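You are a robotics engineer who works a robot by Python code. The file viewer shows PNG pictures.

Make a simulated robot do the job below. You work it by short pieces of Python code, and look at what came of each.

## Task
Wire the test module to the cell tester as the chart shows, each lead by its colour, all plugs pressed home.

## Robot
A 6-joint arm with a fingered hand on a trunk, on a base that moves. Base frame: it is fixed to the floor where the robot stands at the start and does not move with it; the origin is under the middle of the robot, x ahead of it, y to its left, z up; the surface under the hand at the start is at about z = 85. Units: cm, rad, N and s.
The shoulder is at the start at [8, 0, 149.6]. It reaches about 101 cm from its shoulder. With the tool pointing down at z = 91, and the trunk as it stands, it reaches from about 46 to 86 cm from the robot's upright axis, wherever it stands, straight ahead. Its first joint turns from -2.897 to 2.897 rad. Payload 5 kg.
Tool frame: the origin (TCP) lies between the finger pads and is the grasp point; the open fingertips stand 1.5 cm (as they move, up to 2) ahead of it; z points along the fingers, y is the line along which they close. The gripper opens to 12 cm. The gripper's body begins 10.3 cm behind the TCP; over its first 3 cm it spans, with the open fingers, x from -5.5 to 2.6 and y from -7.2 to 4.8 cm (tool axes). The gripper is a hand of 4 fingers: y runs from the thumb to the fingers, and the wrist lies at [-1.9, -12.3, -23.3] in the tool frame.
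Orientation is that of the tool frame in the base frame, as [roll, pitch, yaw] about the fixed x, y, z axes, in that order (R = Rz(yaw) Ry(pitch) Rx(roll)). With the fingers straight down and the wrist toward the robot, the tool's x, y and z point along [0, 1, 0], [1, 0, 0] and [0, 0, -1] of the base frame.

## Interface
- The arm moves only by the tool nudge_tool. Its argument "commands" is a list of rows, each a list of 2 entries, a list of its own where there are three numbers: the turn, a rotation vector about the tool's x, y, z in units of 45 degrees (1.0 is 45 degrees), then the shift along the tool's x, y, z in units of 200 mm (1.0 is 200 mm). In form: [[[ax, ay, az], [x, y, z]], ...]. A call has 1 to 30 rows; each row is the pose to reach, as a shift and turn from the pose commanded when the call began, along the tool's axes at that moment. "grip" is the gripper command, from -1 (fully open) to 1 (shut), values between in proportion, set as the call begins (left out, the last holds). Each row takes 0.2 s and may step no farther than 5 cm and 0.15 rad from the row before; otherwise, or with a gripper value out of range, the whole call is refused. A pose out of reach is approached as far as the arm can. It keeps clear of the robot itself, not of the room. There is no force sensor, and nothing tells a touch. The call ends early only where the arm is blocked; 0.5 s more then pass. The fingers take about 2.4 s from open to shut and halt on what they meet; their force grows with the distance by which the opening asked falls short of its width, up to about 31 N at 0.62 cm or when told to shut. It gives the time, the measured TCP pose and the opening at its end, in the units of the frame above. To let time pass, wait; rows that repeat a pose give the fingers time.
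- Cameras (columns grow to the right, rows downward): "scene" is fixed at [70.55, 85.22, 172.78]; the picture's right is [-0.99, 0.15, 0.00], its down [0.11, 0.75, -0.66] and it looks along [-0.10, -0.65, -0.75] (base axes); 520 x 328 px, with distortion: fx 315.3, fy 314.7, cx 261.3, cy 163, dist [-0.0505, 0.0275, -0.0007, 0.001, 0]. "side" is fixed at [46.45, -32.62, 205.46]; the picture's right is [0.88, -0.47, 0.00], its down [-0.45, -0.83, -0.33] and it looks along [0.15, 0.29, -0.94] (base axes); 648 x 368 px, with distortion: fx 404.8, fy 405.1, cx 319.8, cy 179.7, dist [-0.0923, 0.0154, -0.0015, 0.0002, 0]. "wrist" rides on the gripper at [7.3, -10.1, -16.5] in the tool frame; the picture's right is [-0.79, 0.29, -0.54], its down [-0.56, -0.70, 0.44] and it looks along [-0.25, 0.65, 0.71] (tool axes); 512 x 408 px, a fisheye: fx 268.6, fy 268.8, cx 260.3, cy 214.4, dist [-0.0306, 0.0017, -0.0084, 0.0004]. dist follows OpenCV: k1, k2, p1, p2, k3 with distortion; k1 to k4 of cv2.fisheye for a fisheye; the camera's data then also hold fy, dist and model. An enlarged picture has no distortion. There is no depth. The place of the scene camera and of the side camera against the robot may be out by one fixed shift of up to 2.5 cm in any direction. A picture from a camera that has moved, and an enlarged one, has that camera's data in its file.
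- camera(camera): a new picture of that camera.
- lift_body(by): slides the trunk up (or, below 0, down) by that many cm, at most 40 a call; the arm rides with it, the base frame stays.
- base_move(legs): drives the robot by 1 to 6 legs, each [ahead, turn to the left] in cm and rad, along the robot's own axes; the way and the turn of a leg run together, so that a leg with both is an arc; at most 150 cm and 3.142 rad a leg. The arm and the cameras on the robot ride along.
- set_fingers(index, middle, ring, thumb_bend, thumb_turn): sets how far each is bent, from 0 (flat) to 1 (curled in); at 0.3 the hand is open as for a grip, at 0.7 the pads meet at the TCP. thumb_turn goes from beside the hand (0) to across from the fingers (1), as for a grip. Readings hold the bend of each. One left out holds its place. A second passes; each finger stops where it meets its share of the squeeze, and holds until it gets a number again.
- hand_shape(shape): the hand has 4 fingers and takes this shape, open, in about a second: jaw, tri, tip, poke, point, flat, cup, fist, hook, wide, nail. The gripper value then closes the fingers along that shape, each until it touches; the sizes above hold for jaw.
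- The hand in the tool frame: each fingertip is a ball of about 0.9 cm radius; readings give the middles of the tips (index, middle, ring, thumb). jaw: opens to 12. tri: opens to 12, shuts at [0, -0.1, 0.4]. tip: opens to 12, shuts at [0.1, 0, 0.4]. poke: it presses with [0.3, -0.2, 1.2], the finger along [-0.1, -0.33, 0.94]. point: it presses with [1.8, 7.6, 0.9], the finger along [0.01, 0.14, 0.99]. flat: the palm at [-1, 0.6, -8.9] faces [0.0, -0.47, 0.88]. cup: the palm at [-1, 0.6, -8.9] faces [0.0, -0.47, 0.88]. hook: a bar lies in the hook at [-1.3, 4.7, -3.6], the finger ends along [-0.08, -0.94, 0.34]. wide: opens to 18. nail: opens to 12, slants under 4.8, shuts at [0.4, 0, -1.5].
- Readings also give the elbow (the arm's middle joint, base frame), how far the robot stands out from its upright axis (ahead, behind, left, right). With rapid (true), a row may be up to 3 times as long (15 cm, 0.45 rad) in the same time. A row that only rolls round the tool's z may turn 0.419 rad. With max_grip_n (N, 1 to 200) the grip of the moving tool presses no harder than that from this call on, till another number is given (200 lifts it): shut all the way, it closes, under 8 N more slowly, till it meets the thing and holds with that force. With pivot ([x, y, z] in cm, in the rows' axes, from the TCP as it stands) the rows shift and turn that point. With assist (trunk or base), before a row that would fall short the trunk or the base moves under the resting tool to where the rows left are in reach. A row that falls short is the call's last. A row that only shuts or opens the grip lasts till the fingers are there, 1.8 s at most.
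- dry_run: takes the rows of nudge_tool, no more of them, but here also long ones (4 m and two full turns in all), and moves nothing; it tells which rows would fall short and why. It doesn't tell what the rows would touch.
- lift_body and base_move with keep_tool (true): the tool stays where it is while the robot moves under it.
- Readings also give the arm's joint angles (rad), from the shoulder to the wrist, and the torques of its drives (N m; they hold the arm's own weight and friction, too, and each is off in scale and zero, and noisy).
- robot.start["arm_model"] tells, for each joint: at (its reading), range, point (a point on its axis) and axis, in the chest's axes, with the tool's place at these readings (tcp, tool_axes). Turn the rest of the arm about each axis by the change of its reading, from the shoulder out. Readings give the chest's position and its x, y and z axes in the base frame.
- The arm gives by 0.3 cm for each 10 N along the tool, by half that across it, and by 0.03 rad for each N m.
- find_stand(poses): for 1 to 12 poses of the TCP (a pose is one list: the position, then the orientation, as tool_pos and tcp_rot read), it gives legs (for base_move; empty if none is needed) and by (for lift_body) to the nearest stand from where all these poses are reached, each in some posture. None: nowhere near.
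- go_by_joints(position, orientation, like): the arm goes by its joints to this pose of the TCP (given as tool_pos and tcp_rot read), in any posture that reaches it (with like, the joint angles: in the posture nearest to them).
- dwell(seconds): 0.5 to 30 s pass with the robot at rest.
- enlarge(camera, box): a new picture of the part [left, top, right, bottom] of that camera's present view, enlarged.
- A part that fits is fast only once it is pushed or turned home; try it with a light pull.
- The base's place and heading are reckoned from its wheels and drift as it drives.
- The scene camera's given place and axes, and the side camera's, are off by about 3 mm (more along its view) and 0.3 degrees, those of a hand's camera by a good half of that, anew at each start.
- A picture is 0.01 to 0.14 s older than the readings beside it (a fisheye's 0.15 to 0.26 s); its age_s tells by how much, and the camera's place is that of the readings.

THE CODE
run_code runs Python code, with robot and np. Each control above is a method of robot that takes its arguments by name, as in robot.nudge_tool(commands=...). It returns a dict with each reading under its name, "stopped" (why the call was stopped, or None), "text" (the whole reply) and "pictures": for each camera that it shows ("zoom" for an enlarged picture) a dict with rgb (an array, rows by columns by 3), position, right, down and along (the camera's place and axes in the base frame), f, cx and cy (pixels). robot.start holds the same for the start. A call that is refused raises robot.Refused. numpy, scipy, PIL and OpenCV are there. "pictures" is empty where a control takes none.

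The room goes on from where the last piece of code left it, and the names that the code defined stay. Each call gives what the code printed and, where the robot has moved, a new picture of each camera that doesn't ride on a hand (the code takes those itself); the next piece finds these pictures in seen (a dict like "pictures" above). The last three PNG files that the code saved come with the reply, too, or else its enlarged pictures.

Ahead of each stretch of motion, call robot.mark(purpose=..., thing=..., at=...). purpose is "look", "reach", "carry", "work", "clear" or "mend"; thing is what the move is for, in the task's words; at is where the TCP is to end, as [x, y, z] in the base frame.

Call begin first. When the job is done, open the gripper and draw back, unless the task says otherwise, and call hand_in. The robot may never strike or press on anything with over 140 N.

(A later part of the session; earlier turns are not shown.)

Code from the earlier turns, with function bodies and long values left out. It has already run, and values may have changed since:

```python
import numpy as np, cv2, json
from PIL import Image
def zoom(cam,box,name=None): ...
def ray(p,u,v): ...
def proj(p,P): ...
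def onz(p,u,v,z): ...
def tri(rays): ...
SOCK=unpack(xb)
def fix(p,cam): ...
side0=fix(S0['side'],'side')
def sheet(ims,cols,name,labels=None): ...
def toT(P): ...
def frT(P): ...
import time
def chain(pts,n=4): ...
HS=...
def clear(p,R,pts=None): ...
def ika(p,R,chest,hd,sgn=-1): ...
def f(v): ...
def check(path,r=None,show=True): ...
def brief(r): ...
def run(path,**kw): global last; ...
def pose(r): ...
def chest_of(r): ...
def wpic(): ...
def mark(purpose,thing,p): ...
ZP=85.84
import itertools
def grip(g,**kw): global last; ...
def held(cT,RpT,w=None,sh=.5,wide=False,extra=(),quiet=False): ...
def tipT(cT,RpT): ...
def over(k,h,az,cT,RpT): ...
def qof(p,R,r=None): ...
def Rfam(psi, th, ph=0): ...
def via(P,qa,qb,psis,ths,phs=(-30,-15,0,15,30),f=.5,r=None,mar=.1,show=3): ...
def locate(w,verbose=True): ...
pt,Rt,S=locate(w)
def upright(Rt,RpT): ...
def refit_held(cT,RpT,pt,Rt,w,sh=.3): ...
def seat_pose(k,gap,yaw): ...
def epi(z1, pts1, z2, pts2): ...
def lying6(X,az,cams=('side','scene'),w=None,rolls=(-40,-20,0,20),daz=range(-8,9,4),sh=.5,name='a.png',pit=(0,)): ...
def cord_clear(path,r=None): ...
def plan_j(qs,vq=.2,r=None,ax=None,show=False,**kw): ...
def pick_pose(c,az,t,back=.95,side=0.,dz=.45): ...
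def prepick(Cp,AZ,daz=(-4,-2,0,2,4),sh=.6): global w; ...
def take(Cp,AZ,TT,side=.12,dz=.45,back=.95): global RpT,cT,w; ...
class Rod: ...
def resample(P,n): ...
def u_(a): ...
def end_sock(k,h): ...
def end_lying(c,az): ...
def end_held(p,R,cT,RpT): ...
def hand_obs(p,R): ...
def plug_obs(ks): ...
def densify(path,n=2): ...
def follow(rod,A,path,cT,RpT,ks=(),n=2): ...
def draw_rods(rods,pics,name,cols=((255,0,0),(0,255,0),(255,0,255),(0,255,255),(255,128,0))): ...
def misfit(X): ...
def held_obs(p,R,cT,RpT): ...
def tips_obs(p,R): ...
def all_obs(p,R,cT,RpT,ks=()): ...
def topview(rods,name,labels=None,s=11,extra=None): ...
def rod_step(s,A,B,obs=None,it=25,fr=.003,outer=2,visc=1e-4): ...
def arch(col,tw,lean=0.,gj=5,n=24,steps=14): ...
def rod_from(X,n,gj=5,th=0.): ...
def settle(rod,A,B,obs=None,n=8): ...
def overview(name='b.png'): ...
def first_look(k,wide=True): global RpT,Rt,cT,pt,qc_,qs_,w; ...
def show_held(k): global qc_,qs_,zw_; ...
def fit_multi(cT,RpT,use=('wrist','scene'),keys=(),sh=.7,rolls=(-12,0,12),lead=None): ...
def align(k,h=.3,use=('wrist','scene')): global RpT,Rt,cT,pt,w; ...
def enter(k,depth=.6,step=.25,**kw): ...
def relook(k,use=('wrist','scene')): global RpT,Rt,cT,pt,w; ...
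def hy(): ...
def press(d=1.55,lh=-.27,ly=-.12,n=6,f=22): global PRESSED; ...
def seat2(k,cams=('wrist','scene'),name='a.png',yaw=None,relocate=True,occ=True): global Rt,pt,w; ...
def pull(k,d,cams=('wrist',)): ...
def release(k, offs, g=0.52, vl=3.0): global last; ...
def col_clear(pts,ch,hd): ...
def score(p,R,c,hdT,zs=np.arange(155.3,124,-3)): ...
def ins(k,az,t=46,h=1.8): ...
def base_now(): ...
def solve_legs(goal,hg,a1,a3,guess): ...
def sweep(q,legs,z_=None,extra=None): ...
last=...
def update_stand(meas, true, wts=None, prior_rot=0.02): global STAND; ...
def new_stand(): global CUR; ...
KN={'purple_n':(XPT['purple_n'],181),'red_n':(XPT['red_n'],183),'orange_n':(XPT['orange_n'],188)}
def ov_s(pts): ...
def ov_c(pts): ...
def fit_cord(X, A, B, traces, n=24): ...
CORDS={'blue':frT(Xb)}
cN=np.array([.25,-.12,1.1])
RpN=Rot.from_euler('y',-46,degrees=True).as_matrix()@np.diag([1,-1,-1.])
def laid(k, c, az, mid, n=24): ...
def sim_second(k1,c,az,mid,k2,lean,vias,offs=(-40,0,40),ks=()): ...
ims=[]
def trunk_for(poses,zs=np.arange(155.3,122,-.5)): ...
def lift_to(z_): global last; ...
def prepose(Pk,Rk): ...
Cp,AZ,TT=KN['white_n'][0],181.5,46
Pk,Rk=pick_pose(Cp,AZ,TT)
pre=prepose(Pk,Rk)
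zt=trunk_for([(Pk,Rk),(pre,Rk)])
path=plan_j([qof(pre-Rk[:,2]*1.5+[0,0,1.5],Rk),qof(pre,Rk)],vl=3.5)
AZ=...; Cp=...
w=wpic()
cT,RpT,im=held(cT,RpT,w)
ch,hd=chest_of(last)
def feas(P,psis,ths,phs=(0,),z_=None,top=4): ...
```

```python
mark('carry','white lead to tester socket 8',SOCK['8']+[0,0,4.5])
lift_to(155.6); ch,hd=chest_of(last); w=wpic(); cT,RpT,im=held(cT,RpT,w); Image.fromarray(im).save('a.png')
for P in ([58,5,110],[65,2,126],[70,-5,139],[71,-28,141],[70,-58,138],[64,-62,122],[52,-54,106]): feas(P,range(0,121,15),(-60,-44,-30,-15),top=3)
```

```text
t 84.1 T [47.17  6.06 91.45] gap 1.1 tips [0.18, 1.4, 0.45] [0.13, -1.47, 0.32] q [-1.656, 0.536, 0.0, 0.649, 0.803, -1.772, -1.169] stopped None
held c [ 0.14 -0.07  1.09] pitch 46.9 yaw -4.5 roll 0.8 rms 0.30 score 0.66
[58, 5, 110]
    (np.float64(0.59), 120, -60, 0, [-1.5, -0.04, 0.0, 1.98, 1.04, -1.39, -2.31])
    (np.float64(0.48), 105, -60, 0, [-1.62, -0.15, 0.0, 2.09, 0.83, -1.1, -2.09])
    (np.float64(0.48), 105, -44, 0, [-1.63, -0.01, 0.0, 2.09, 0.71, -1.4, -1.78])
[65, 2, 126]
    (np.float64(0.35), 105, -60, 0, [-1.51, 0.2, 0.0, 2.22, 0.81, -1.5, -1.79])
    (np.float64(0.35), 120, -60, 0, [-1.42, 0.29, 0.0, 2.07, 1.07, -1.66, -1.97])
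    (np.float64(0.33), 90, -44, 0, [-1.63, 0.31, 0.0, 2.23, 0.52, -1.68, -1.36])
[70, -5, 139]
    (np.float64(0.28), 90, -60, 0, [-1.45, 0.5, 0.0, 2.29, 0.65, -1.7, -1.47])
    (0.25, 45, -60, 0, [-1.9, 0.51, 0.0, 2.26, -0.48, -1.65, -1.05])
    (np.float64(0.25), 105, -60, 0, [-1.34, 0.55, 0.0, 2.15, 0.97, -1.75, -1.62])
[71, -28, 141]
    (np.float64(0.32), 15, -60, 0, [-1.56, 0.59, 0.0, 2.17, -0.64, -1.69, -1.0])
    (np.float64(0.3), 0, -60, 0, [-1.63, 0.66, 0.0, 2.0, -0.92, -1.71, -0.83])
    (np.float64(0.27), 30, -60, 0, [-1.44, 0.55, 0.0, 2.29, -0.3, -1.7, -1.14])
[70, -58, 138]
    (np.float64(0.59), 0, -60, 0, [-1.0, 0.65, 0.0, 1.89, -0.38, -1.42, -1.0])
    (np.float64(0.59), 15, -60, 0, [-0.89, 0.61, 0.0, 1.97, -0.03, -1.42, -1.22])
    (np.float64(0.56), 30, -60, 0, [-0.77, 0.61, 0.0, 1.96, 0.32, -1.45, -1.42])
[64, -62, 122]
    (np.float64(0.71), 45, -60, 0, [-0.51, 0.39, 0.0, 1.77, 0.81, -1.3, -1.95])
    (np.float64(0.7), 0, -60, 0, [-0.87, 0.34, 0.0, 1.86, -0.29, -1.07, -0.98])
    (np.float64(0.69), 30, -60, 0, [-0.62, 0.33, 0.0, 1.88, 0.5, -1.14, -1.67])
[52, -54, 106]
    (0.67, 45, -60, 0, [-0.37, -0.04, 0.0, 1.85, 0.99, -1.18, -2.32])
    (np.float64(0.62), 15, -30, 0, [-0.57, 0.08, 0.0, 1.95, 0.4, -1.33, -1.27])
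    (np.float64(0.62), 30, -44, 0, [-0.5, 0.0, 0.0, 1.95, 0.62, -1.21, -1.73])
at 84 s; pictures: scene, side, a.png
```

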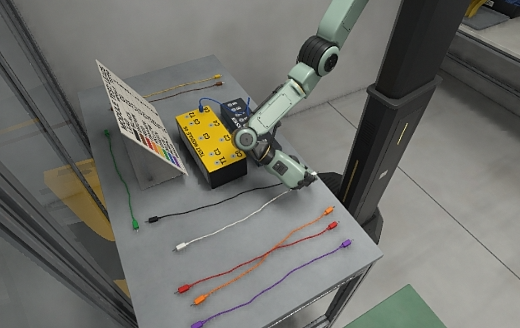

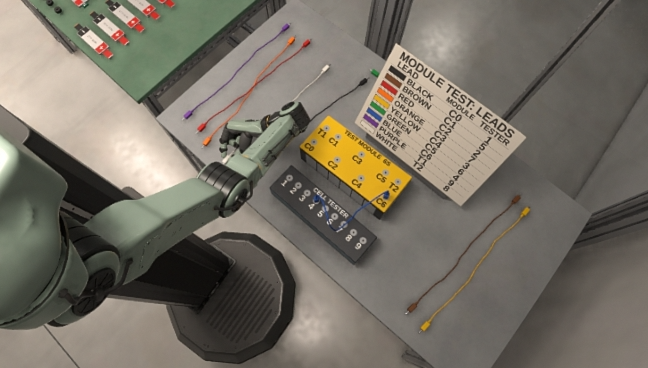

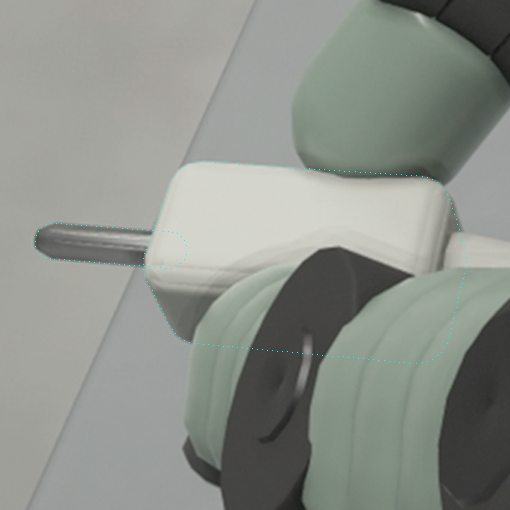

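```python
def report(p,R,z_=None):
    ch,hd=chest_of(last); c=ch if z_ is None else np.r_[ch[:2],z_]; q,m,pts=ika(p,R,c,hd); A=np.c_[HS[:,:3]@R.T+p,HS[:,3]]
    return 'q %s m %.2f col %.1f '%(q.round(2),m,col_clear(pts,c,hd))+str(clear(p,R,pts))+str({k:round(float((np.linalg.norm(A[:,None,:3]-C[None],axis=2)-A[:,3:]).min()),1) for k,C in CORDS.items()})
for az in (135,160,180,195,210): print(az,report(*over('8',-1.4,az,cT,RpT)))
def qv_(P,psi,th,ph=0): return qof(frT(P),Rfam(psi,th,ph))
qs=[qv_([52,5.5,98],90,25),qv_([59,5,110],86,-15),qv_([66,2,126],75,-40),qv_([71,-6,140],62,-49),qv_([71,-30,141.5],42,-50),qv_([70,-58,139],25,-44)]
def colmin(path):
    c=chest_of(last); return round(min(col_clear(ika(p,R,*c)[2],*c) for p,R in path),1)
path=plan_j(qs,show=True,ax=RpT[:,0],ramp=4.,vl=4.); print(colmin(path))
```

```text
135 q [-0.71 -0.2   0.    1.75  0.87 -0.94 -2.06] m 0.81 col 4.8 {'table': 7.7, 'mod': 6.6, 'tes': 1.9, 'chart': 26.2, 'arm': 19.8}{'blue': -0.4}
160 q [-0.56 -0.02  0.    1.58  1.   -1.42 -2.43] m 0.57 col 7.9 {'table': 7.7, 'mod': 7.8, 'tes': 1.9, 'chart': 27.4, 'arm': 19.0}{'blue': -0.6}
180 q [-0.54  0.16  0.    1.36  0.99 -1.71 -2.66] m 0.29 col 9.9 {'table': 7.7, 'mod': 8.7, 'tes': 1.9, 'chart': 28.3, 'arm': 18.4}{'blue': 0.1}
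195 q [-0.56  0.31  0.    1.16  0.93 -1.88 -2.85] m 0.13 col 11.5 {'table': 7.7, 'mod': 8.2, 'tes': 1.9, 'chart': 27.7, 'arm': 18.3}{'blue': 0.9}
210 q [-0.61  0.46  0.    0.91  0.82 -1.99 -3.07] m -0.07 col 12.9 {'table': 7.7, 'mod': 7.4, 'tes': 1.9, 'chart': 27.0, 'arm': 18.5}{'blue': 1.5}
rows 36 joint margin 0.12 at 25 max dq 0.19 {'table': 6.1, 'mod': 7.1, 'tes': 11.4, 'chart': 20.5, 'arm': 7.9} q end [-0.77  0.78  0.    1.84  0.3  -1.69 -1.2 ]
   [47.4  6.  91.7] [-1.   -0.09 -0.03] z [-0.71 -0.   -0.7 ]
   [50.   5.7 95. ] [-0.98 -0.08 -0.2 ] z [-0.58 -0.   -0.82]
   [ 54.    5.5 100.8] [-0.83 -0.07 -0.56] z [-0.23  0.01 -0.97]
   [ 58.    5.3 107.5] [-0.55 -0.04 -0.83] z [ 0.17 -0.   -0.99]
   [ 62.3   3.9 117.5] [-0.27 -0.05 -0.96] z [ 0.46 -0.08 -0.88]
   [ 66.7   1.5 127.4] [-0.05 -0.07 -1.  ] z [ 0.64 -0.18 -0.75]
   [ 70.3  -3.5 137.5] [ 0.04 -0.11 -0.99] z [ 0.67 -0.31 -0.67]
   [ 71.9 -12.  140.6] [ 0.05 -0.12 -0.99] z [ 0.63 -0.42 -0.65]
   [ 71.9 -23.8 141. ] [ 0.03 -0.13 -0.99] z [ 0.56 -0.52 -0.65]
   [ 70.3 -34.9 141.9] [ 0.02 -0.14 -0.99] z [ 0.48 -0.6  -0.64]
   [ 69.7 -46.5 141.4] [-0.02 -0.12 -0.99] z [ 0.38 -0.65 -0.66]
   [ 69.9 -56.2 139.5] [-0.06 -0.06 -1.  ] z [ 0.31 -0.64 -0.71]
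   [ 70. -58. 139.] [-0.06 -0.05 -1.  ] z [ 0.29 -0.63 -0.72]
5.7
at 84 s; pictures: none, as the robot has not moved
```

```python
qs=[qv_([52,5.5,98],90,25),qv_([59,5,110],86,-15),qv_([66,3,126],75,-40),qv_([71,-1,141],66,-49)]
path=plan_j(qs,ramp=3.,vl=4.2); run(path)
zs1=zoom('side',[180,20,480,260],'a.png'); zc1=zoom('scene',[90,0,370,280],'b.png')
```

```text
rows 20 joint margin 0.14 at 19 max dq 0.20 {'table': 6.2, 'mod': 7.2, 'tes': 11.5, 'chart': 20.6, 'arm': 8.0} q end [-1.74  0.66  0.    2.22  0.07 -1.86 -1.11]
t 89.1 T [ 71.03  -0.79 141.  ] gap 1.06 tips [0.18, 1.4, 0.45] [0.24, -1.52, 0.25] q [-1.744, 0.667, 0.0, 2.215, 0.066, -1.866, -1.108] stopped None
  err [ 0.02  0.23 -0.  ] [-0.001  0.004  0.007]
at 89 s; pictures: scene, side, a.png, b.png
```

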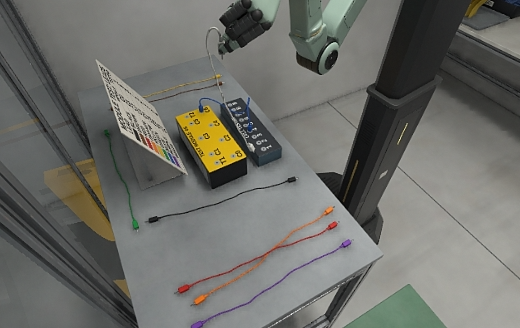

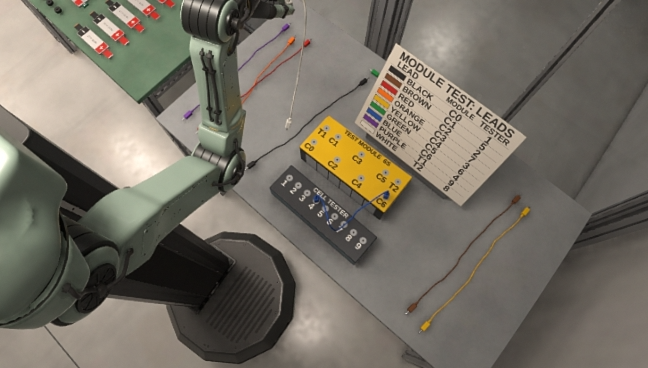

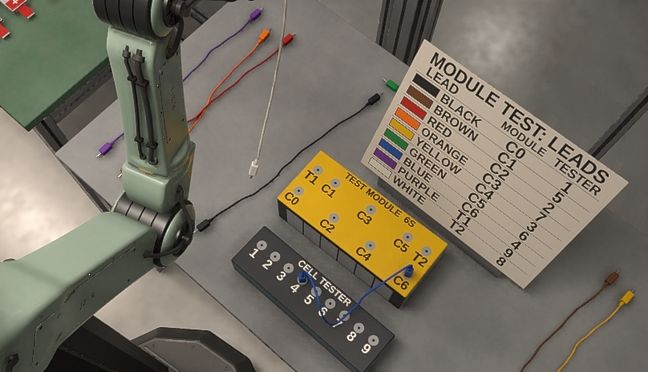

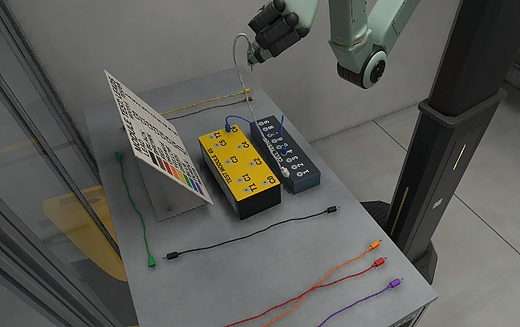

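```python
f1,f2=fix(zs1,'side'),fix(zc1,'scene')
X,e=tri([ray(f1,254,167),ray(f2,286,172)]); print(toT(X),e)
X,e=tri([ray(f1,254,167),ray(f2,286,172)])
for i in range(3):
    a=zoom('side',[230,70,350,160]); print(a['age_s']); 
    if i==0: ims=[]
    ims.append(cv2.resize(a['rgb'],(432,248))); time.sleep(.35)
sheet(ims,3,'a.png')
```

```text
[ 62.967  -5.198 103.044] [np.float64(0.4558361307200495), np.float64(0.45583613072005363)]
0.07
0.051
0.088
at 94 s; pictures: a.png
```

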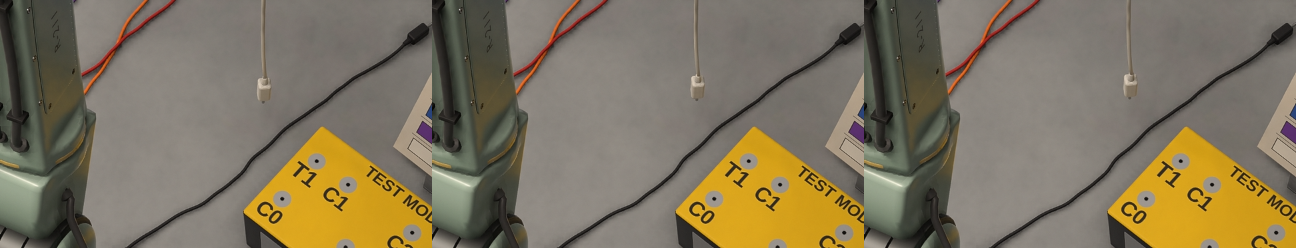

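```python
f1=fix(zoom('side',[230,70,350,160]),'side'); f2=fix(zoom('scene',[170,90,290,180],'a.png'),'scene')
o,d=ray(f1,266*1.5,87*1.5); 
cand=[toT(o+d*t).round(1).tolist()+proj(f2,o+d*t)[0].round(0).tolist() for t in (106,108,110,112,114)]; print(cand)
```

```text
[[68.2, -9.2, 114.5, 259.0, 96.0], [69.0, -8.5, 112.8, 256.0, 121.0], [69.7, -7.8, 111.1, 253.0, 146.0], [70.4, -7.1, 109.3, 250.0, 170.0], [71.1, -6.4, 107.6, 247.0, 193.0]]
at 95 s; pictures: a.png
```

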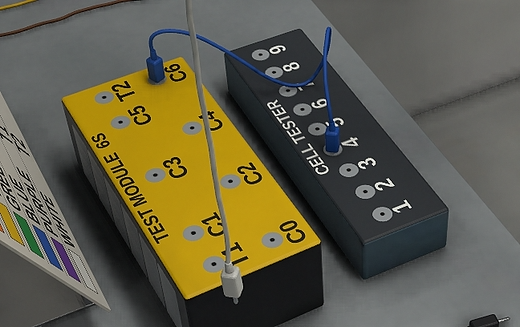

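```python
qs=[qv_([74,-15,143.5],55,-48),qv_([75,-35,144],42,-47),qv_([74,-57,140],28,-44)]
path=plan_j(qs,ramp=6.,vl=3.6,show=True); print(colmin(path))
if check(path,show=False)>.05:
    run(path); last=robot.dwell(seconds=1.5)
    f1=fix(zoom('side',[380,170,540,320],'a.png'),'side'); f2=fix(zoom('scene',[110,0,260,130],'b.png'),'scene')
```

```text
rows 22 joint margin 0.09 at 6 max dq 0.06 {'table': 54.4, 'mod': 46.4, 'tes': 51.5, 'chart': 31.1, 'arm': 30.7} q end [-0.81  0.84  0.    1.73  0.31 -1.65 -1.22]
   [ 71.1  -1.1 141.1]  z [ 0.69 -0.31 -0.66]
   [ 72.2  -5.3 142. ]  z [ 0.66 -0.35 -0.66]
   [ 73.9 -14.6 143.5]  z [ 0.61 -0.42 -0.67]
   [ 75.  -25.3 144.2]  z [ 0.55 -0.49 -0.67]
   [ 75. -36. 144.]  z [ 0.48 -0.55 -0.68]
   [ 74.6 -46.7 142.8]  z [ 0.4  -0.59 -0.7 ]
   [ 74.2 -54.5 140.9]  z [ 0.35 -0.61 -0.71]
   [ 74. -57. 140.]  z [ 0.33 -0.61 -0.72]
   [ 74. -57. 140.]  z [ 0.33 -0.61 -0.72]
5.4
t 99.7 T [ 73.81 -57.09 140.06] gap 1.06 tips [0.24, 1.22, 0.49] [0.17, -1.43, 0.34] q [-0.81, 0.84, 0.0, 1.742, 0.307, -1.648, -1.211] stopped None
  err [-0.18 -0.07  0.06] [-0.001 -0.005 -0.004]
at 101 s; pictures: scene, side, a.png, b.png
```

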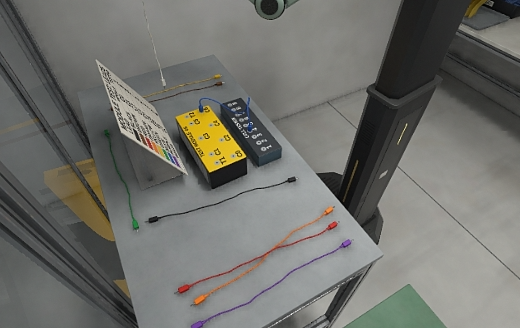

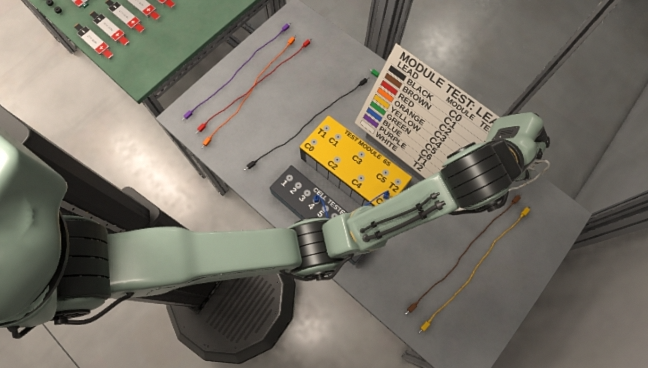

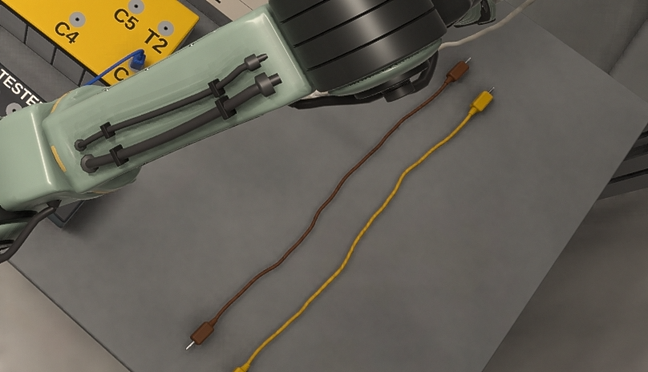

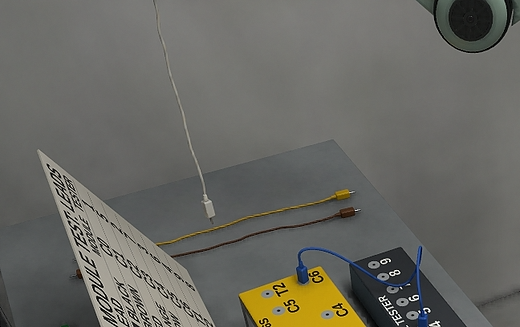

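```python
X=onz(f2,209,208,99.7); print(toT(X)); w=wpic(); uv=proj(w,X)[0]; print(uv); im=w['rgb'].copy(); cv2.circle(im,(int(uv[0]),int(uv[1])),6,(255,0,0),1); Image.fromarray(im).save('a.png')
f1=fix(zoom('side',[380,170,540,320]),'side'); print([toT(onz(f1,*u,85.3)).round(1).tolist() for u in ((225,308),(280,262),(320,210),(350,172),(390,132),(430,100))])
```

```text
[ 76.287 -57.531  99.7  ]
[ 49.036 220.823]
[[54.4, -65.2, 85.3], [63.2, -67.0, 85.3], [71.6, -67.1, 85.3], [78.0, -67.2, 85.3], [85.7, -68.1, 85.3], [92.7, -69.6, 85.3]]
at 105 s; pictures: a.png
```

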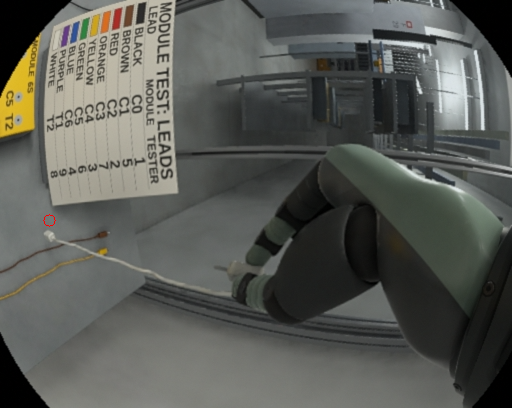

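```python
X,e=tri([ray(f2,209,208),ray(w,50,235.5)]); print(toT(X),e); off=toT(X-pose(last)[0]); print(off)
tx,ty=77.,-62.
td=np.array([tx-off[0],ty-off[1],85.14+2.8-off[2]]); print('TCP at touch-down',td)
pe,Re=over('8',2.0,185,cT,RpT); print(toT(pe))
qs=[qv_(td+[0,0,1],28,-44),qv_(td+[-7,-1.5,-7],32,-42),qv_([56,-59,110],45,-42),qv_([51.5,-50,103],70,-43),qof(pe+frT([-1,-2.5,4]),Re),qof(pe,Re)]
path=plan_j(qs,ramp=3.,vl=3.6,show=True); print(colmin(path))
```

```text
[ 76.103 -60.416  98.032] [np.float64(0.29908489882100414), np.float64(0.2990848988209841)]
[  2.289  -3.335 -42.008]
TCP at touch-down [ 74.711 -58.665 129.948]
[ 54.15  -38.304  96.671]
rows 23 joint margin 0.08 at 19 max dq 0.14 {'table': 11.1, 'mod': 9.0, 'tes': 5.2, 'chart': 24.1, 'arm': 21.2} q end [-0.55  0.2   0.    1.41  1.   -1.83 -2.63]
  cord blue [27, 27, 26, 25, 24, 24, 24, 24, 24, 24, 23, 22, 20, 18, 17, 14, 12, 10, 8, 5, 3, 2, 1]
   [ 74.  -57.2 139.5]  z [ 0.33 -0.62 -0.72]
   [ 74.9 -58.7 131.8]  z [ 0.33 -0.62 -0.72]
   [ 68.7 -60.  124.1]  z [ 0.35 -0.58 -0.74]
   [ 61.9 -60.6 116.2]  z [ 0.38 -0.52 -0.76]
   [ 55.5 -58.3 109.2]  z [ 0.5  -0.46 -0.74]
   [ 51.8 -50.9 103.4]  z [ 0.62 -0.27 -0.73]
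   [ 52.5 -43.6 101.7]  z [ 0.68  0.02 -0.73]
   [ 54.1 -38.6  97.2]  z [ 0.68  0.12 -0.73]
   [ 54.2 -38.3  96.7]  z [ 0.68  0.12 -0.73]
10.3
at 105 s; pictures: none, as the robot has not moved
```

```python
run(path); overview(); CUR_OK=False
w=wpic(); print([ (k,proj(w,SOCK[k])[0].round()) for k in ('8','7','5')])
```

```text
t 109.9 T [ 53.94 -38.16  96.74] gap 1.12 tips [0.17, 1.41, 0.4] [0.29, -1.48, 0.4] q [-0.55, 0.192, 0.0, 1.421, 0.998, -1.836, -2.627] stopped None
  err [-0.21  0.16  0.07] [0.002 0.003 0.003]
[('8', array([195., 273.])), ('7', array([209., 243.])), ('5', array([232., 198.]))]
at 110 s; pictures: scene, side, b.png
```

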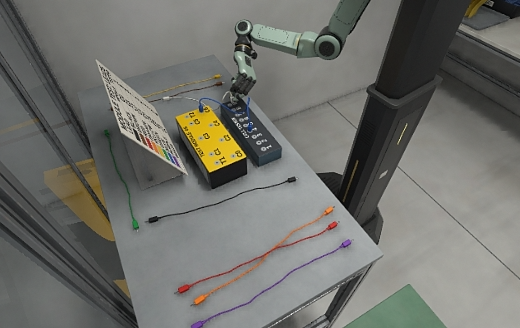

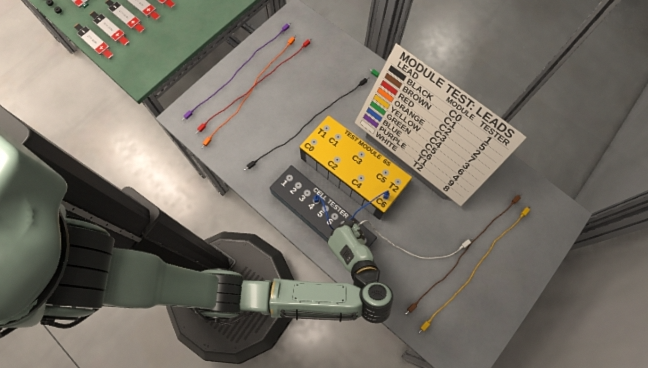

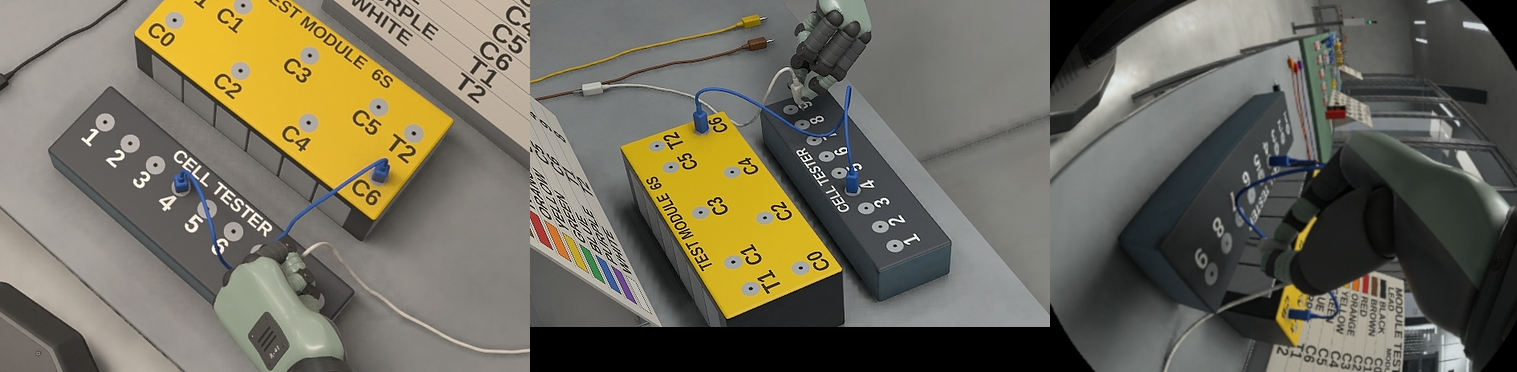

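```python
def look_held(k,use=('wrist','scene')):
    global w,pt,Rt,cT,RpT
    w=wpic(); pt,Rt,S=locate(w); cT,RpT,_=refit_held(cT,RpT,pt,Rt,w,sh=.5)
    if use: cT,RpT=fit_multi(cT,RpT,use,rolls=(0,))
    show_held(k)
look_held('8')
```

```text
locate dT [ 0.38 -0.3   0.06] [-0.001 -0.002  0.006] {'C5': 0.002, '2': 0.008, '3': 0.005, '6': 0.013, '8': 0.055, '9': 0.006}
refit c [ 0.32 -0.08  1.16] moved [ 0.18 -0.    0.08] pitch 43.2 yaw 2.0 rms 0.32 score 0.56
multi c [ 0.34 -0.16  1.01] pitch 40.0 yaw 0.4 roll 1.6 rms 0.47 key err []
tip - socket (T) [-0.38 -0.04  2.07] axis [-0.127  0.073 -0.989]
model: wrist tip [169. 216.] side back [791. 216.] scene tip ball [1259.  317.]
at 110 s; pictures: a.png
```

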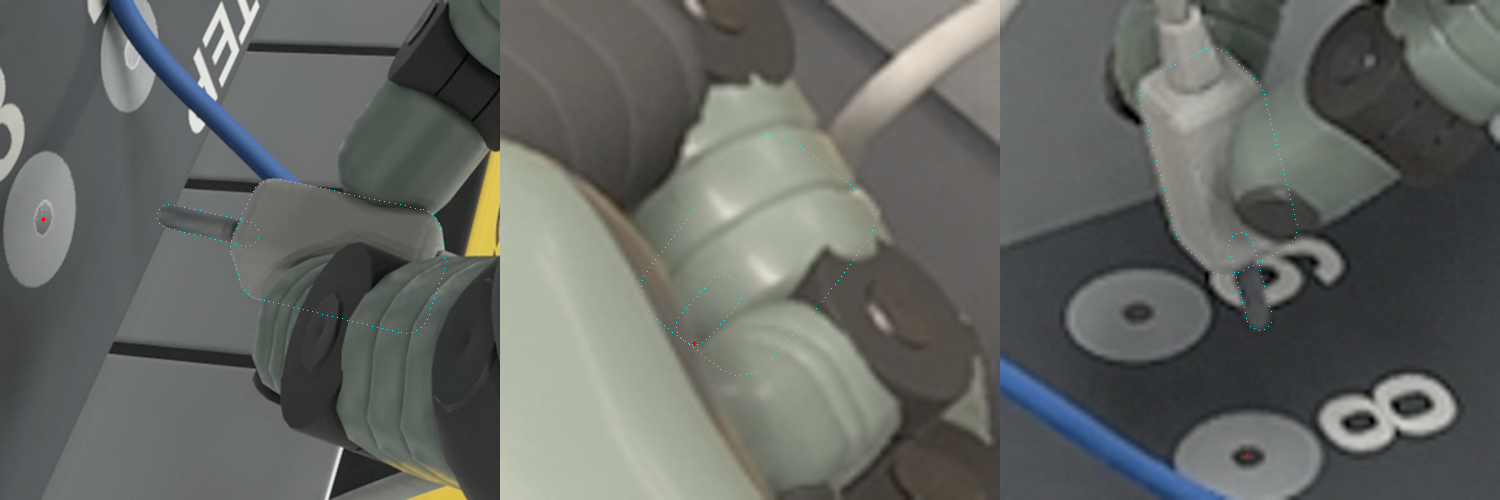

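```python
R1=upright(Rt,RpT); print(report(SOCK['8']-[0,0,1.4]-R1@tipT(cT,RpT),R1)); align('8',.35)
```

```text
q [-0.53  0.15  0.    1.35  1.01 -1.72 -2.85] m 0.15 col 9.9 {'table': 7.6, 'mod': 8.6, 'tes': 1.7, 'chart': 28.2, 'arm': 18.1}{'blue': -0.2}
t 111.1 T [ 53.98 -37.9   95.05] gap 1.12 tips [0.17, 1.41, 0.4] [0.29, -1.48, 0.4] q [-0.532, 0.127, 0.0, 1.433, 1.012, -1.742, -2.798] stopped None
  tq [-0.18, 13.0, -0.9, 9.42, 1.91, -0.34, 0.26]
locate dT [ 0.2  -0.42  0.11] [0.011 0.004 0.003] {'1': 0.014, '2': 0.008, '3': 0.005, '5': 0.009, '6': 0.013, '8': 0.007, '9': 0.005}
multi c [ 0.29 -0.09  1.15] pitch 39.3 yaw 0.2 roll 2.0 rms 0.46 key err []
tip - socket (T) [ 0.05 -0.09  0.41] axis [-0.013  0.002 -1.   ]
model: wrist tip [171. 216.] side back [770. 221.] scene tip ball [1258.  313.]
at 111 s; pictures: scene, side, a.png
```

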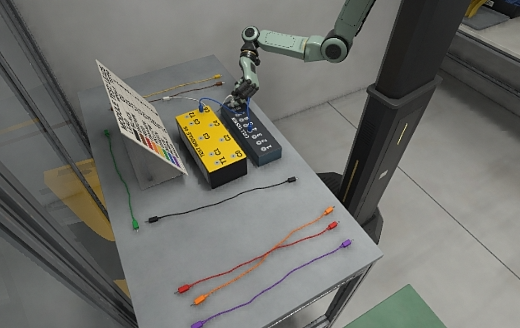

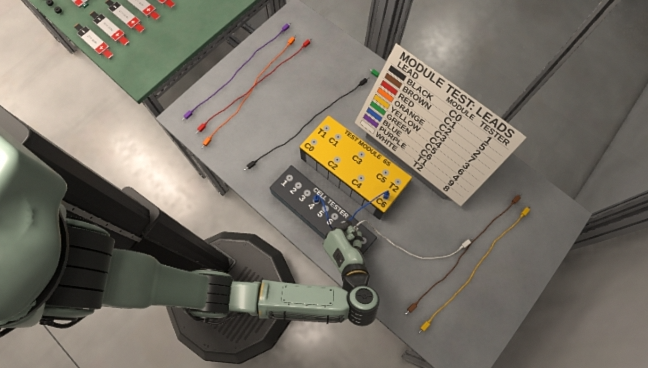

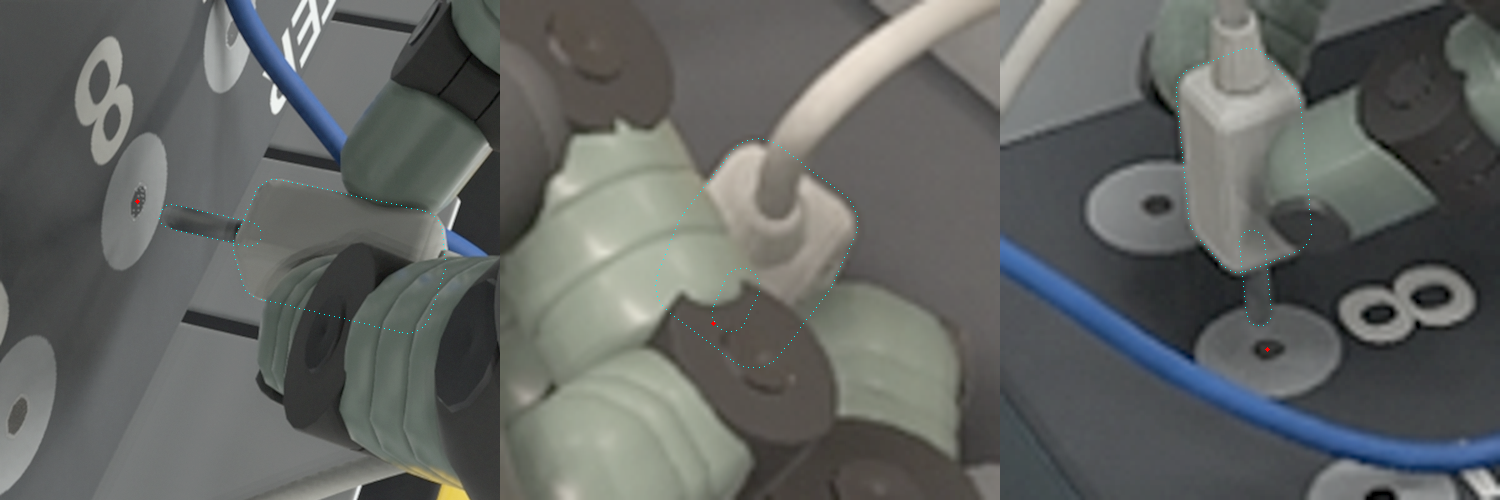

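```python
def plug_in(k,use=('wrist','scene'),cams=('wrist','scene'),d=1.9):
    enter(k,.7); relook(k,use); Image.open('a.png').save('c.png')
    e=pt+Rt@tipT(cT,RpT)-SOCK[k]
    if e[2]>-.3 or np.linalg.norm(e[:2])>.2: print('NOT ENTERED?'); return False
    press(d,n=7); g=seat2(k,cams); return g
g=plug_in('8')
```

```text
t 112.9 T [ 53.83 -37.76  94.05] gap 1.11 tips [0.15, 1.29, 0.4] [0.18, -1.35, 0.28] q [-0.532, 0.129, 0.0, 1.403, 1.009, -1.728, -2.822] stopped None
  tq [0.25, 12.2, -0.75, 8.24, 1.22, -0.16, 0.28]
locate dT [ 0.32 -0.36  0.04] [-0.001 -0.     0.005] {'1': 0.012, '2': 0.005, '3': 0.009, '5': 0.007, '9': 0.003}
multi c [ 0.24 -0.16  0.97] pitch 42.0 yaw 0.5 roll -0.1 rms 0.50 key err []
tip - socket (T) [ 0.05  0.03 -0.49] axis [ 0.033  0.    -0.999]
model: wrist tip [169. 219.] side back [762. 227.] scene tip ball [1262.  311.]
t 114.6 T [ 54.05 -37.82  92.9 ] gap 1.1 tips [0.13, 1.43, 0.45] [0.09, -1.28, 0.27] q [-0.531, 0.141, 0.0, 1.342, 1.011, -1.703, -2.868] stopped None
  tq [-0.06, 6.99, -0.75, 2.59, -1.98, 0.94, 0.5]
seat 8 wrist gap -0.05 yaw 95 rms 0.39 score 0.65
seat 8 scene gap -0.07 yaw 98 rms 0.58 score 0.96
at 115 s; pictures: scene, side, c.png, a.png
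```

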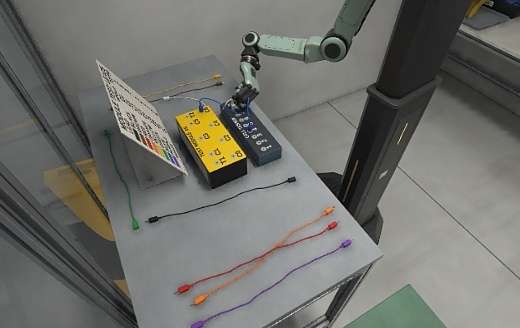

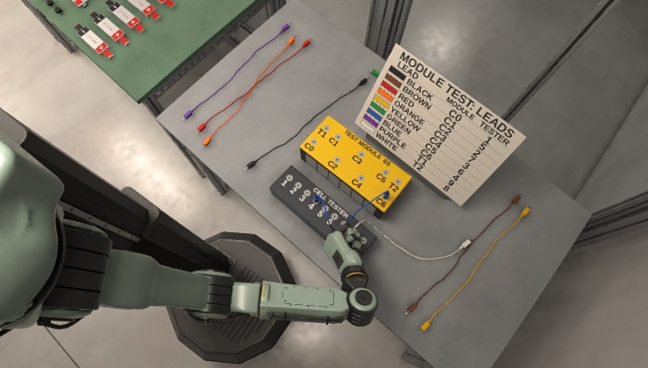

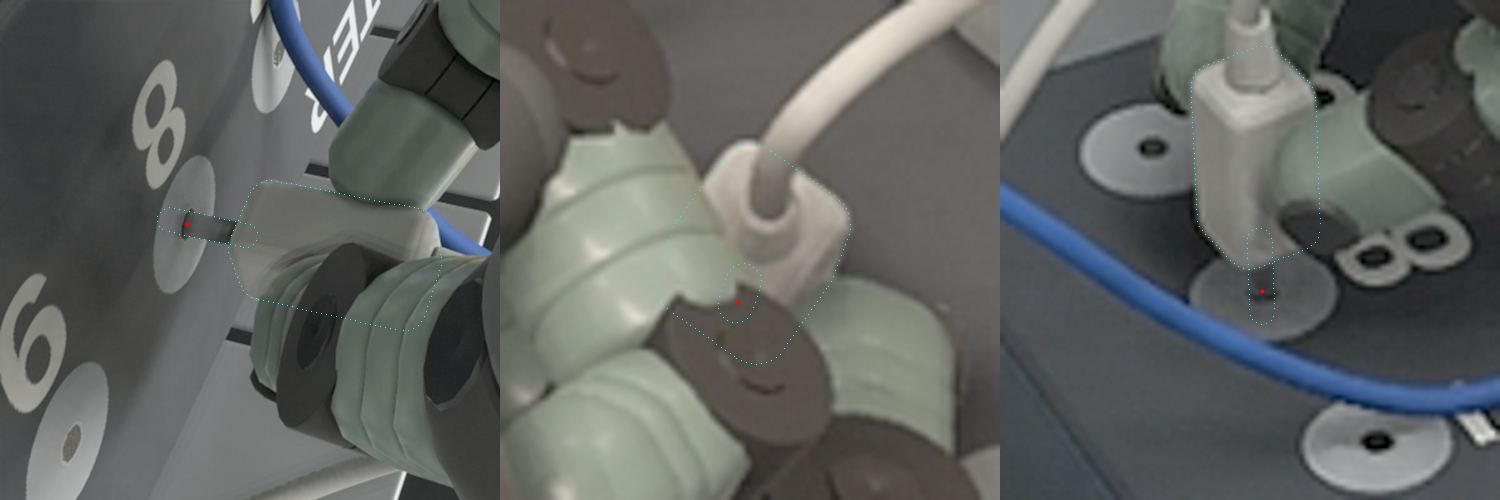

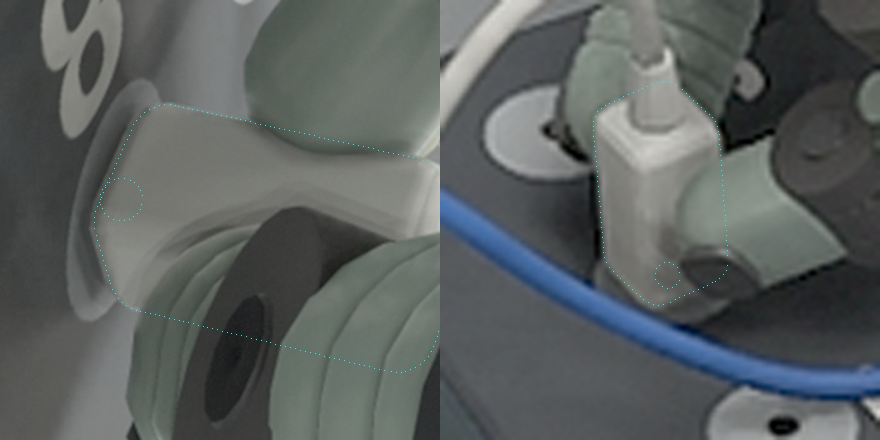

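```python
g=pull('8',1.35,('wrist','scene'))
if max(g)<.07:
    release('8',[(-6,-3,6.5)])
    zs1=fix(zoom('side',[350,195,500,290],'b.png'),'side')
    X=onz(side0,466,244,ZP); print(toT(X)); x=lying6(X,15,daz=range(-20,21,4),name='c.png',rolls=(-20,0,20))
```

```text
t 115.9 T [ 54.03 -37.86  93.16] gap 0.98 tips [0.15, 1.36, 0.51] [0.24, -1.31, 0.21] q [-0.532, 0.133, 0.0, 1.374, 1.005, -1.714, -2.843] stopped None
  tq [-0.63, 15.79, -0.7, 10.63, 3.44, -0.52, -0.02]
seat 8 wrist gap -0.02 yaw 95 rms 0.38 score 0.65
seat 8 scene gap -0.08 yaw 97 rms 0.62 score 0.95
rows 6 joint margin 0.06 at 5 max dq 0.08 {'table': 7.8, 'mod': 9.3, 'tes': 1.9, 'chart': 28.9, 'arm': 18.5} q end [-0.38  0.1   0.    1.6   1.03 -1.95 -2.75]
t 119.1 T [ 47.84 -40.66  99.84] gap 2.84 tips [0.12, 2.42, 0.54] [0.03, -2.44, 0.41] q [-0.375, 0.099, 0.0, 1.606, 1.037, -1.951, -2.752] stopped None
  err [-0.19  0.2   0.18] [ 0.002 -0.002  0.002]
[ 75.658 -65.929  85.84 ]
  T [ 75.69 -65.86  85.91] az -12.5 pitch -2.1 roll 0.1 rms 0.47 sc 0.74
  T [ 75.69 -65.86  85.91] az -12.3 pitch -2.2 roll 0.1 rms 0.51 sc 0.74
  T [ 75.68 -65.86  85.9 ] az -12.0 pitch -2.6 roll -7.9 rms 0.63 sc 0.72
at 119 s; pictures: scene, side, a.png, b.png, c.png
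```

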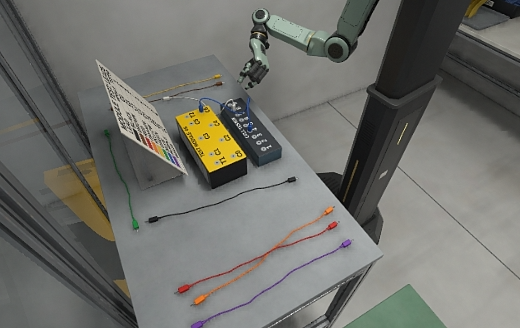

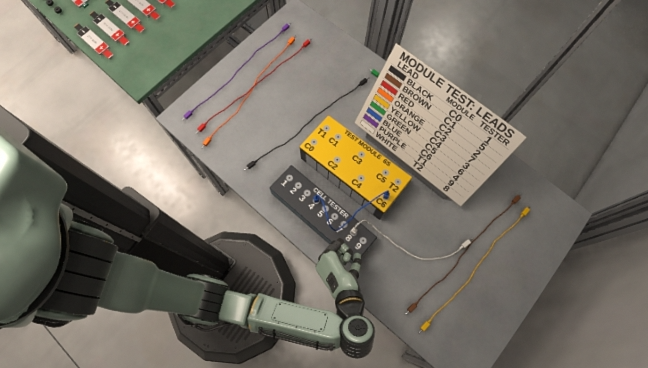

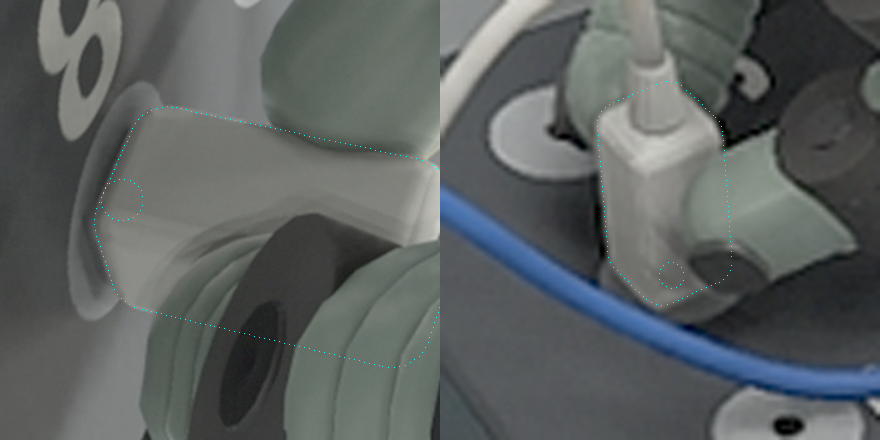

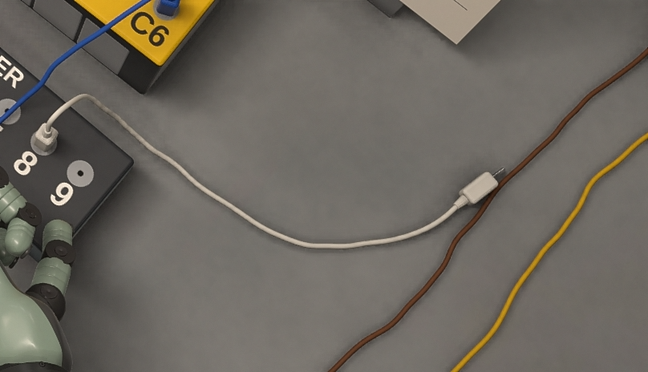

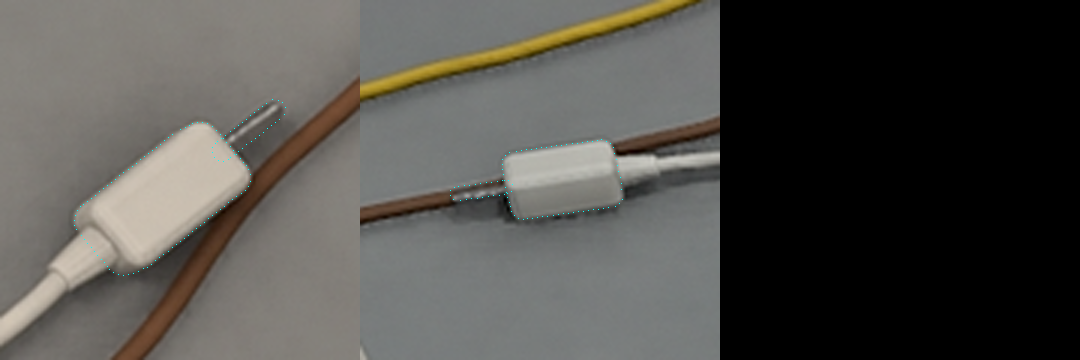

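```python
CORDS['white']=frT(np.array(chain([(54.8,-38.2,92),(54.8,-38.2,96),(56.5,-39.5,98.5),(58.5,-43,96.5),(59.5,-47,91),(60,-53,86)],3)))
Cp,AZ,TT=np.r_[x[:2],ZP],-12.5,46
Pk,Rk=pick_pose(Cp,AZ,TT,back=.72); pre=prepose(Pk,Rk)
zt=trunk_for([(Pk,Rk),(pre,Rk),over('T2',-1.4,100,cN,RpN)]); 
for z_ in (150,147,144,140): print(z_,report(Pk,Rk,z_))
def fake_trunk(z_):
    r=dict(last); d=z_-chest_of(last)[0][2]; r['chest position']=list(np.array(last['chest position'])+[0,0,d]); r['tool_pos']=list(np.array(last['tool_pos'])+[0,0,d]); return r
# first leg with the trunk as it is: up and round to above the plug
pa=pre-Rk[:,2]*1.5+[0,0,2]; dz=155.6-146
q0=qof(*pose(last)); qa=qof(pa+[0,0,dz],Rk); qv=via(frT([58,-53,108]),q0,qa,range(-100,101,10),range(-50,51,10),phs=(-15,0,15))
path=plan_j([qv,qa],show=True); print(colmin(path))
```

```text
trunk 134.8 margin 0.70 ok [147.3, 145.3, 143.3, 141.3, 139.3, 137.3, 135.3, 133.3, 131.3, 129.3, 127.30000000000001, 125.30000000000001, 123.30000000000001]
150 q [-0.85  0.77  0.    0.21 -1.46 -0.36  2.74] m -0.53 col 13.8 {'table': 0.7, 'mod': 6.4, 'tes': 6.9, 'chart': 8.7, 'arm': 6.7}{'blue': 8.4, 'white': 3.7}
147 q [-0.85  0.63  0.    0.59 -0.92 -0.45  2.16] m 0.14 col 12.9 {'table': 0.7, 'mod': 6.4, 'tes': 6.9, 'chart': 8.7, 'arm': 6.7}{'blue': 8.4, 'white': 3.7}
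144 q [-0.85  0.57  0.    0.8  -0.73 -0.55  1.94] m 0.34 col 12.5 {'table': 0.7, 'mod': 6.4, 'tes': 6.9, 'chart': 8.7, 'arm': 6.7}{'blue': 8.4, 'white': 3.7}
140 q [-0.85  0.53  0.    0.98 -0.6  -0.67  1.78] m 0.53 col 12.3 {'table': 0.7, 'mod': 6.4, 'tes': 6.9, 'chart': 8.7, 'arm': 6.1}{'blue': 8.4, 'white': 3.7}
  via 25.6 psi -10 th 0 ph 0 m 0.48 [-0.63  0.33  0.    1.74  0.37 -1.53 -0.55]
  via 25.7 psi -20 th 10 ph 0 m 0.49 [-0.59  0.33  0.    1.71  0.43 -1.52 -0.35]
  via 25.7 psi -10 th 10 ph 0 m 0.43 [-0.57  0.38  0.    1.64  0.52 -1.58 -0.52]
rows 32 joint margin 0.06 at 0 max dq 0.19 {'table': 14.2, 'mod': 13.7, 'tes': 8.4, 'chart': 15.0, 'arm': 19.3} q end [-0.83  0.45  0.    1.1  -0.55 -0.69  1.73]
   [ 47.9 -41.   99.9]  z [ 0.75  0.05 -0.66]
   [ 49.  -43.9 101. ]  z [ 0.55 -0.07 -0.83]
   [ 50.4 -46.6 102.4]  z [ 0.33 -0.15 -0.93]
   [ 52.2 -48.7 104. ]  z [ 0.14 -0.16 -0.98]
   [ 54.5 -50.6 105.7]  z [ 0.02 -0.1  -0.99]
   [ 57.3 -52.5 107.5]  z [-0.01 -0.02 -1.  ]
   [ 60.3 -54.8 109.2]  z [ 0.06  0.05 -1.  ]
   [ 63.6 -57.6 109.8]  z [ 0.19  0.09 -0.98]
   [ 66.8 -60.9 109. ]  z [ 0.36  0.06 -0.93]
   [ 69.9 -64.1 106.5]  z [ 0.55 -0.05 -0.84]
   [ 72.2 -65.2 102. ]  z [ 0.69 -0.15 -0.71]
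   [ 72.4 -65.1 101.5]  z [ 0.7  -0.16 -0.69]
9.5
at 119 s; pictures: none, as the robot has not moved
```

```python
def reach_with_trunk(pre,Rk,z_new,vias):
    dz=chest_of(last)[0][2]-z_new; qa=qof(pre+[0,0,dz],Rk); q0=qof(*pose(last)); qs=[]
    for P in vias: qs.append(via(frT(P),qs[-1] if qs else q0,qa,range(-120,131,10),range(-50,51,10),phs=(-15,0,15),show=1))
    path=plan_j(qs+[qa]); print('col',colmin(path)); return path
mark('reach','free plug of the white lead',Pk)
path=reach_with_trunk(pre,Rk,144,[(58,-53,108)])
run(path); lift_to(144); Cp,AZ=prepick(Cp,AZ)
```

```text
via 26.7 psi -10 th 0 ph 0 m 0.48 [-0.63  0.33  0.    1.74  0.37 -1.53 -0.55]
rows 32 joint margin 0.06 at 0 max dq 0.20 {'table': 14.2, 'mod': 13.6, 'tes': 8.4, 'chart': 13.8, 'arm': 18.3} q end [-0.84  0.49  0.    1.01 -0.6  -0.65  1.78]
col 9.5
t 126.3 T [ 73.67 -65.42 100.44] gap 2.84 tips [0.12, 2.42, 0.54] [0.03, -2.44, 0.41] q [-0.84, 0.494, 0.0, 1.002, -0.6, -0.644, 1.792] stopped None
  err [ 0.23 -0.06 -0.08] [ 0.002 -0.002 -0.002]
t 128.2 T [ 73.63 -65.44  88.8 ] gap 2.84 tips [0.12, 2.42, 0.54] [0.03, -2.44, 0.41] q [-0.84, 0.494, 0.0, 1.0, -0.6, -0.644, 1.791] stopped None
lying T [ 75.57 -65.25  85.8 ] az -16.7 rms 0.87 score 0.81
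at 128 s; pictures: scene, side, a.png
```

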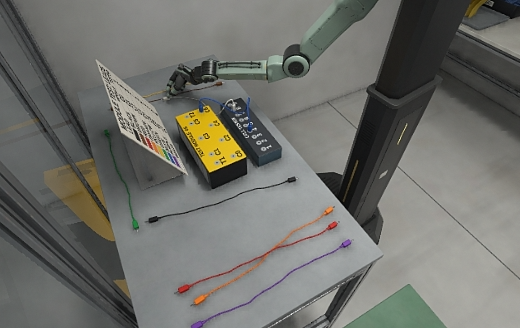

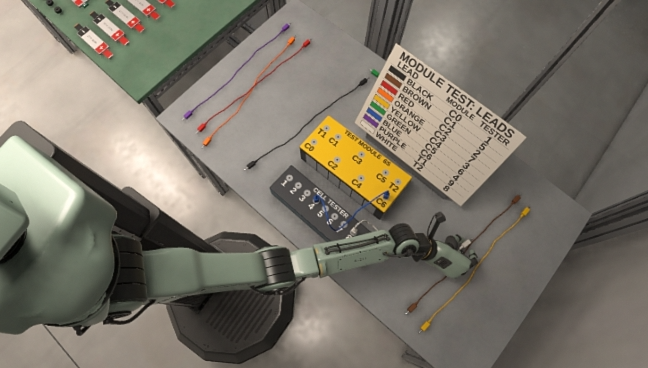

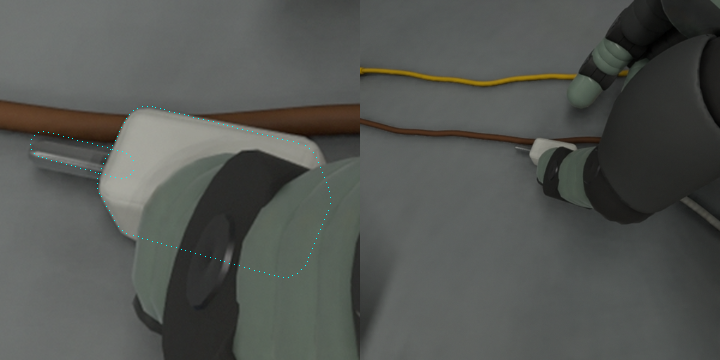

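```python
update_stand([frT([46.41,5.97,0]),frT([53.9,-37.9,0]),frT([75.57,-65.25,0])],[frT([46.32,5.57,0]),frT([54.2,-38.27,0]),frT([75.69,-65.86,0])])
Cp,AZ=prepick(frT([75.69,-65.86,ZP]),-12.5,daz=(-2,0,2))
```

```text
stand 2 [0.112 0.386 0.013] resid [ 0.15 -0.03 -0.14 -0.15 -0.02  0.19] dz [0. 0. 0.]
lying T [ 75.73 -65.67  85.81] az -16.7 rms 0.87 score 0.79
at 128 s; pictures: a.png
```

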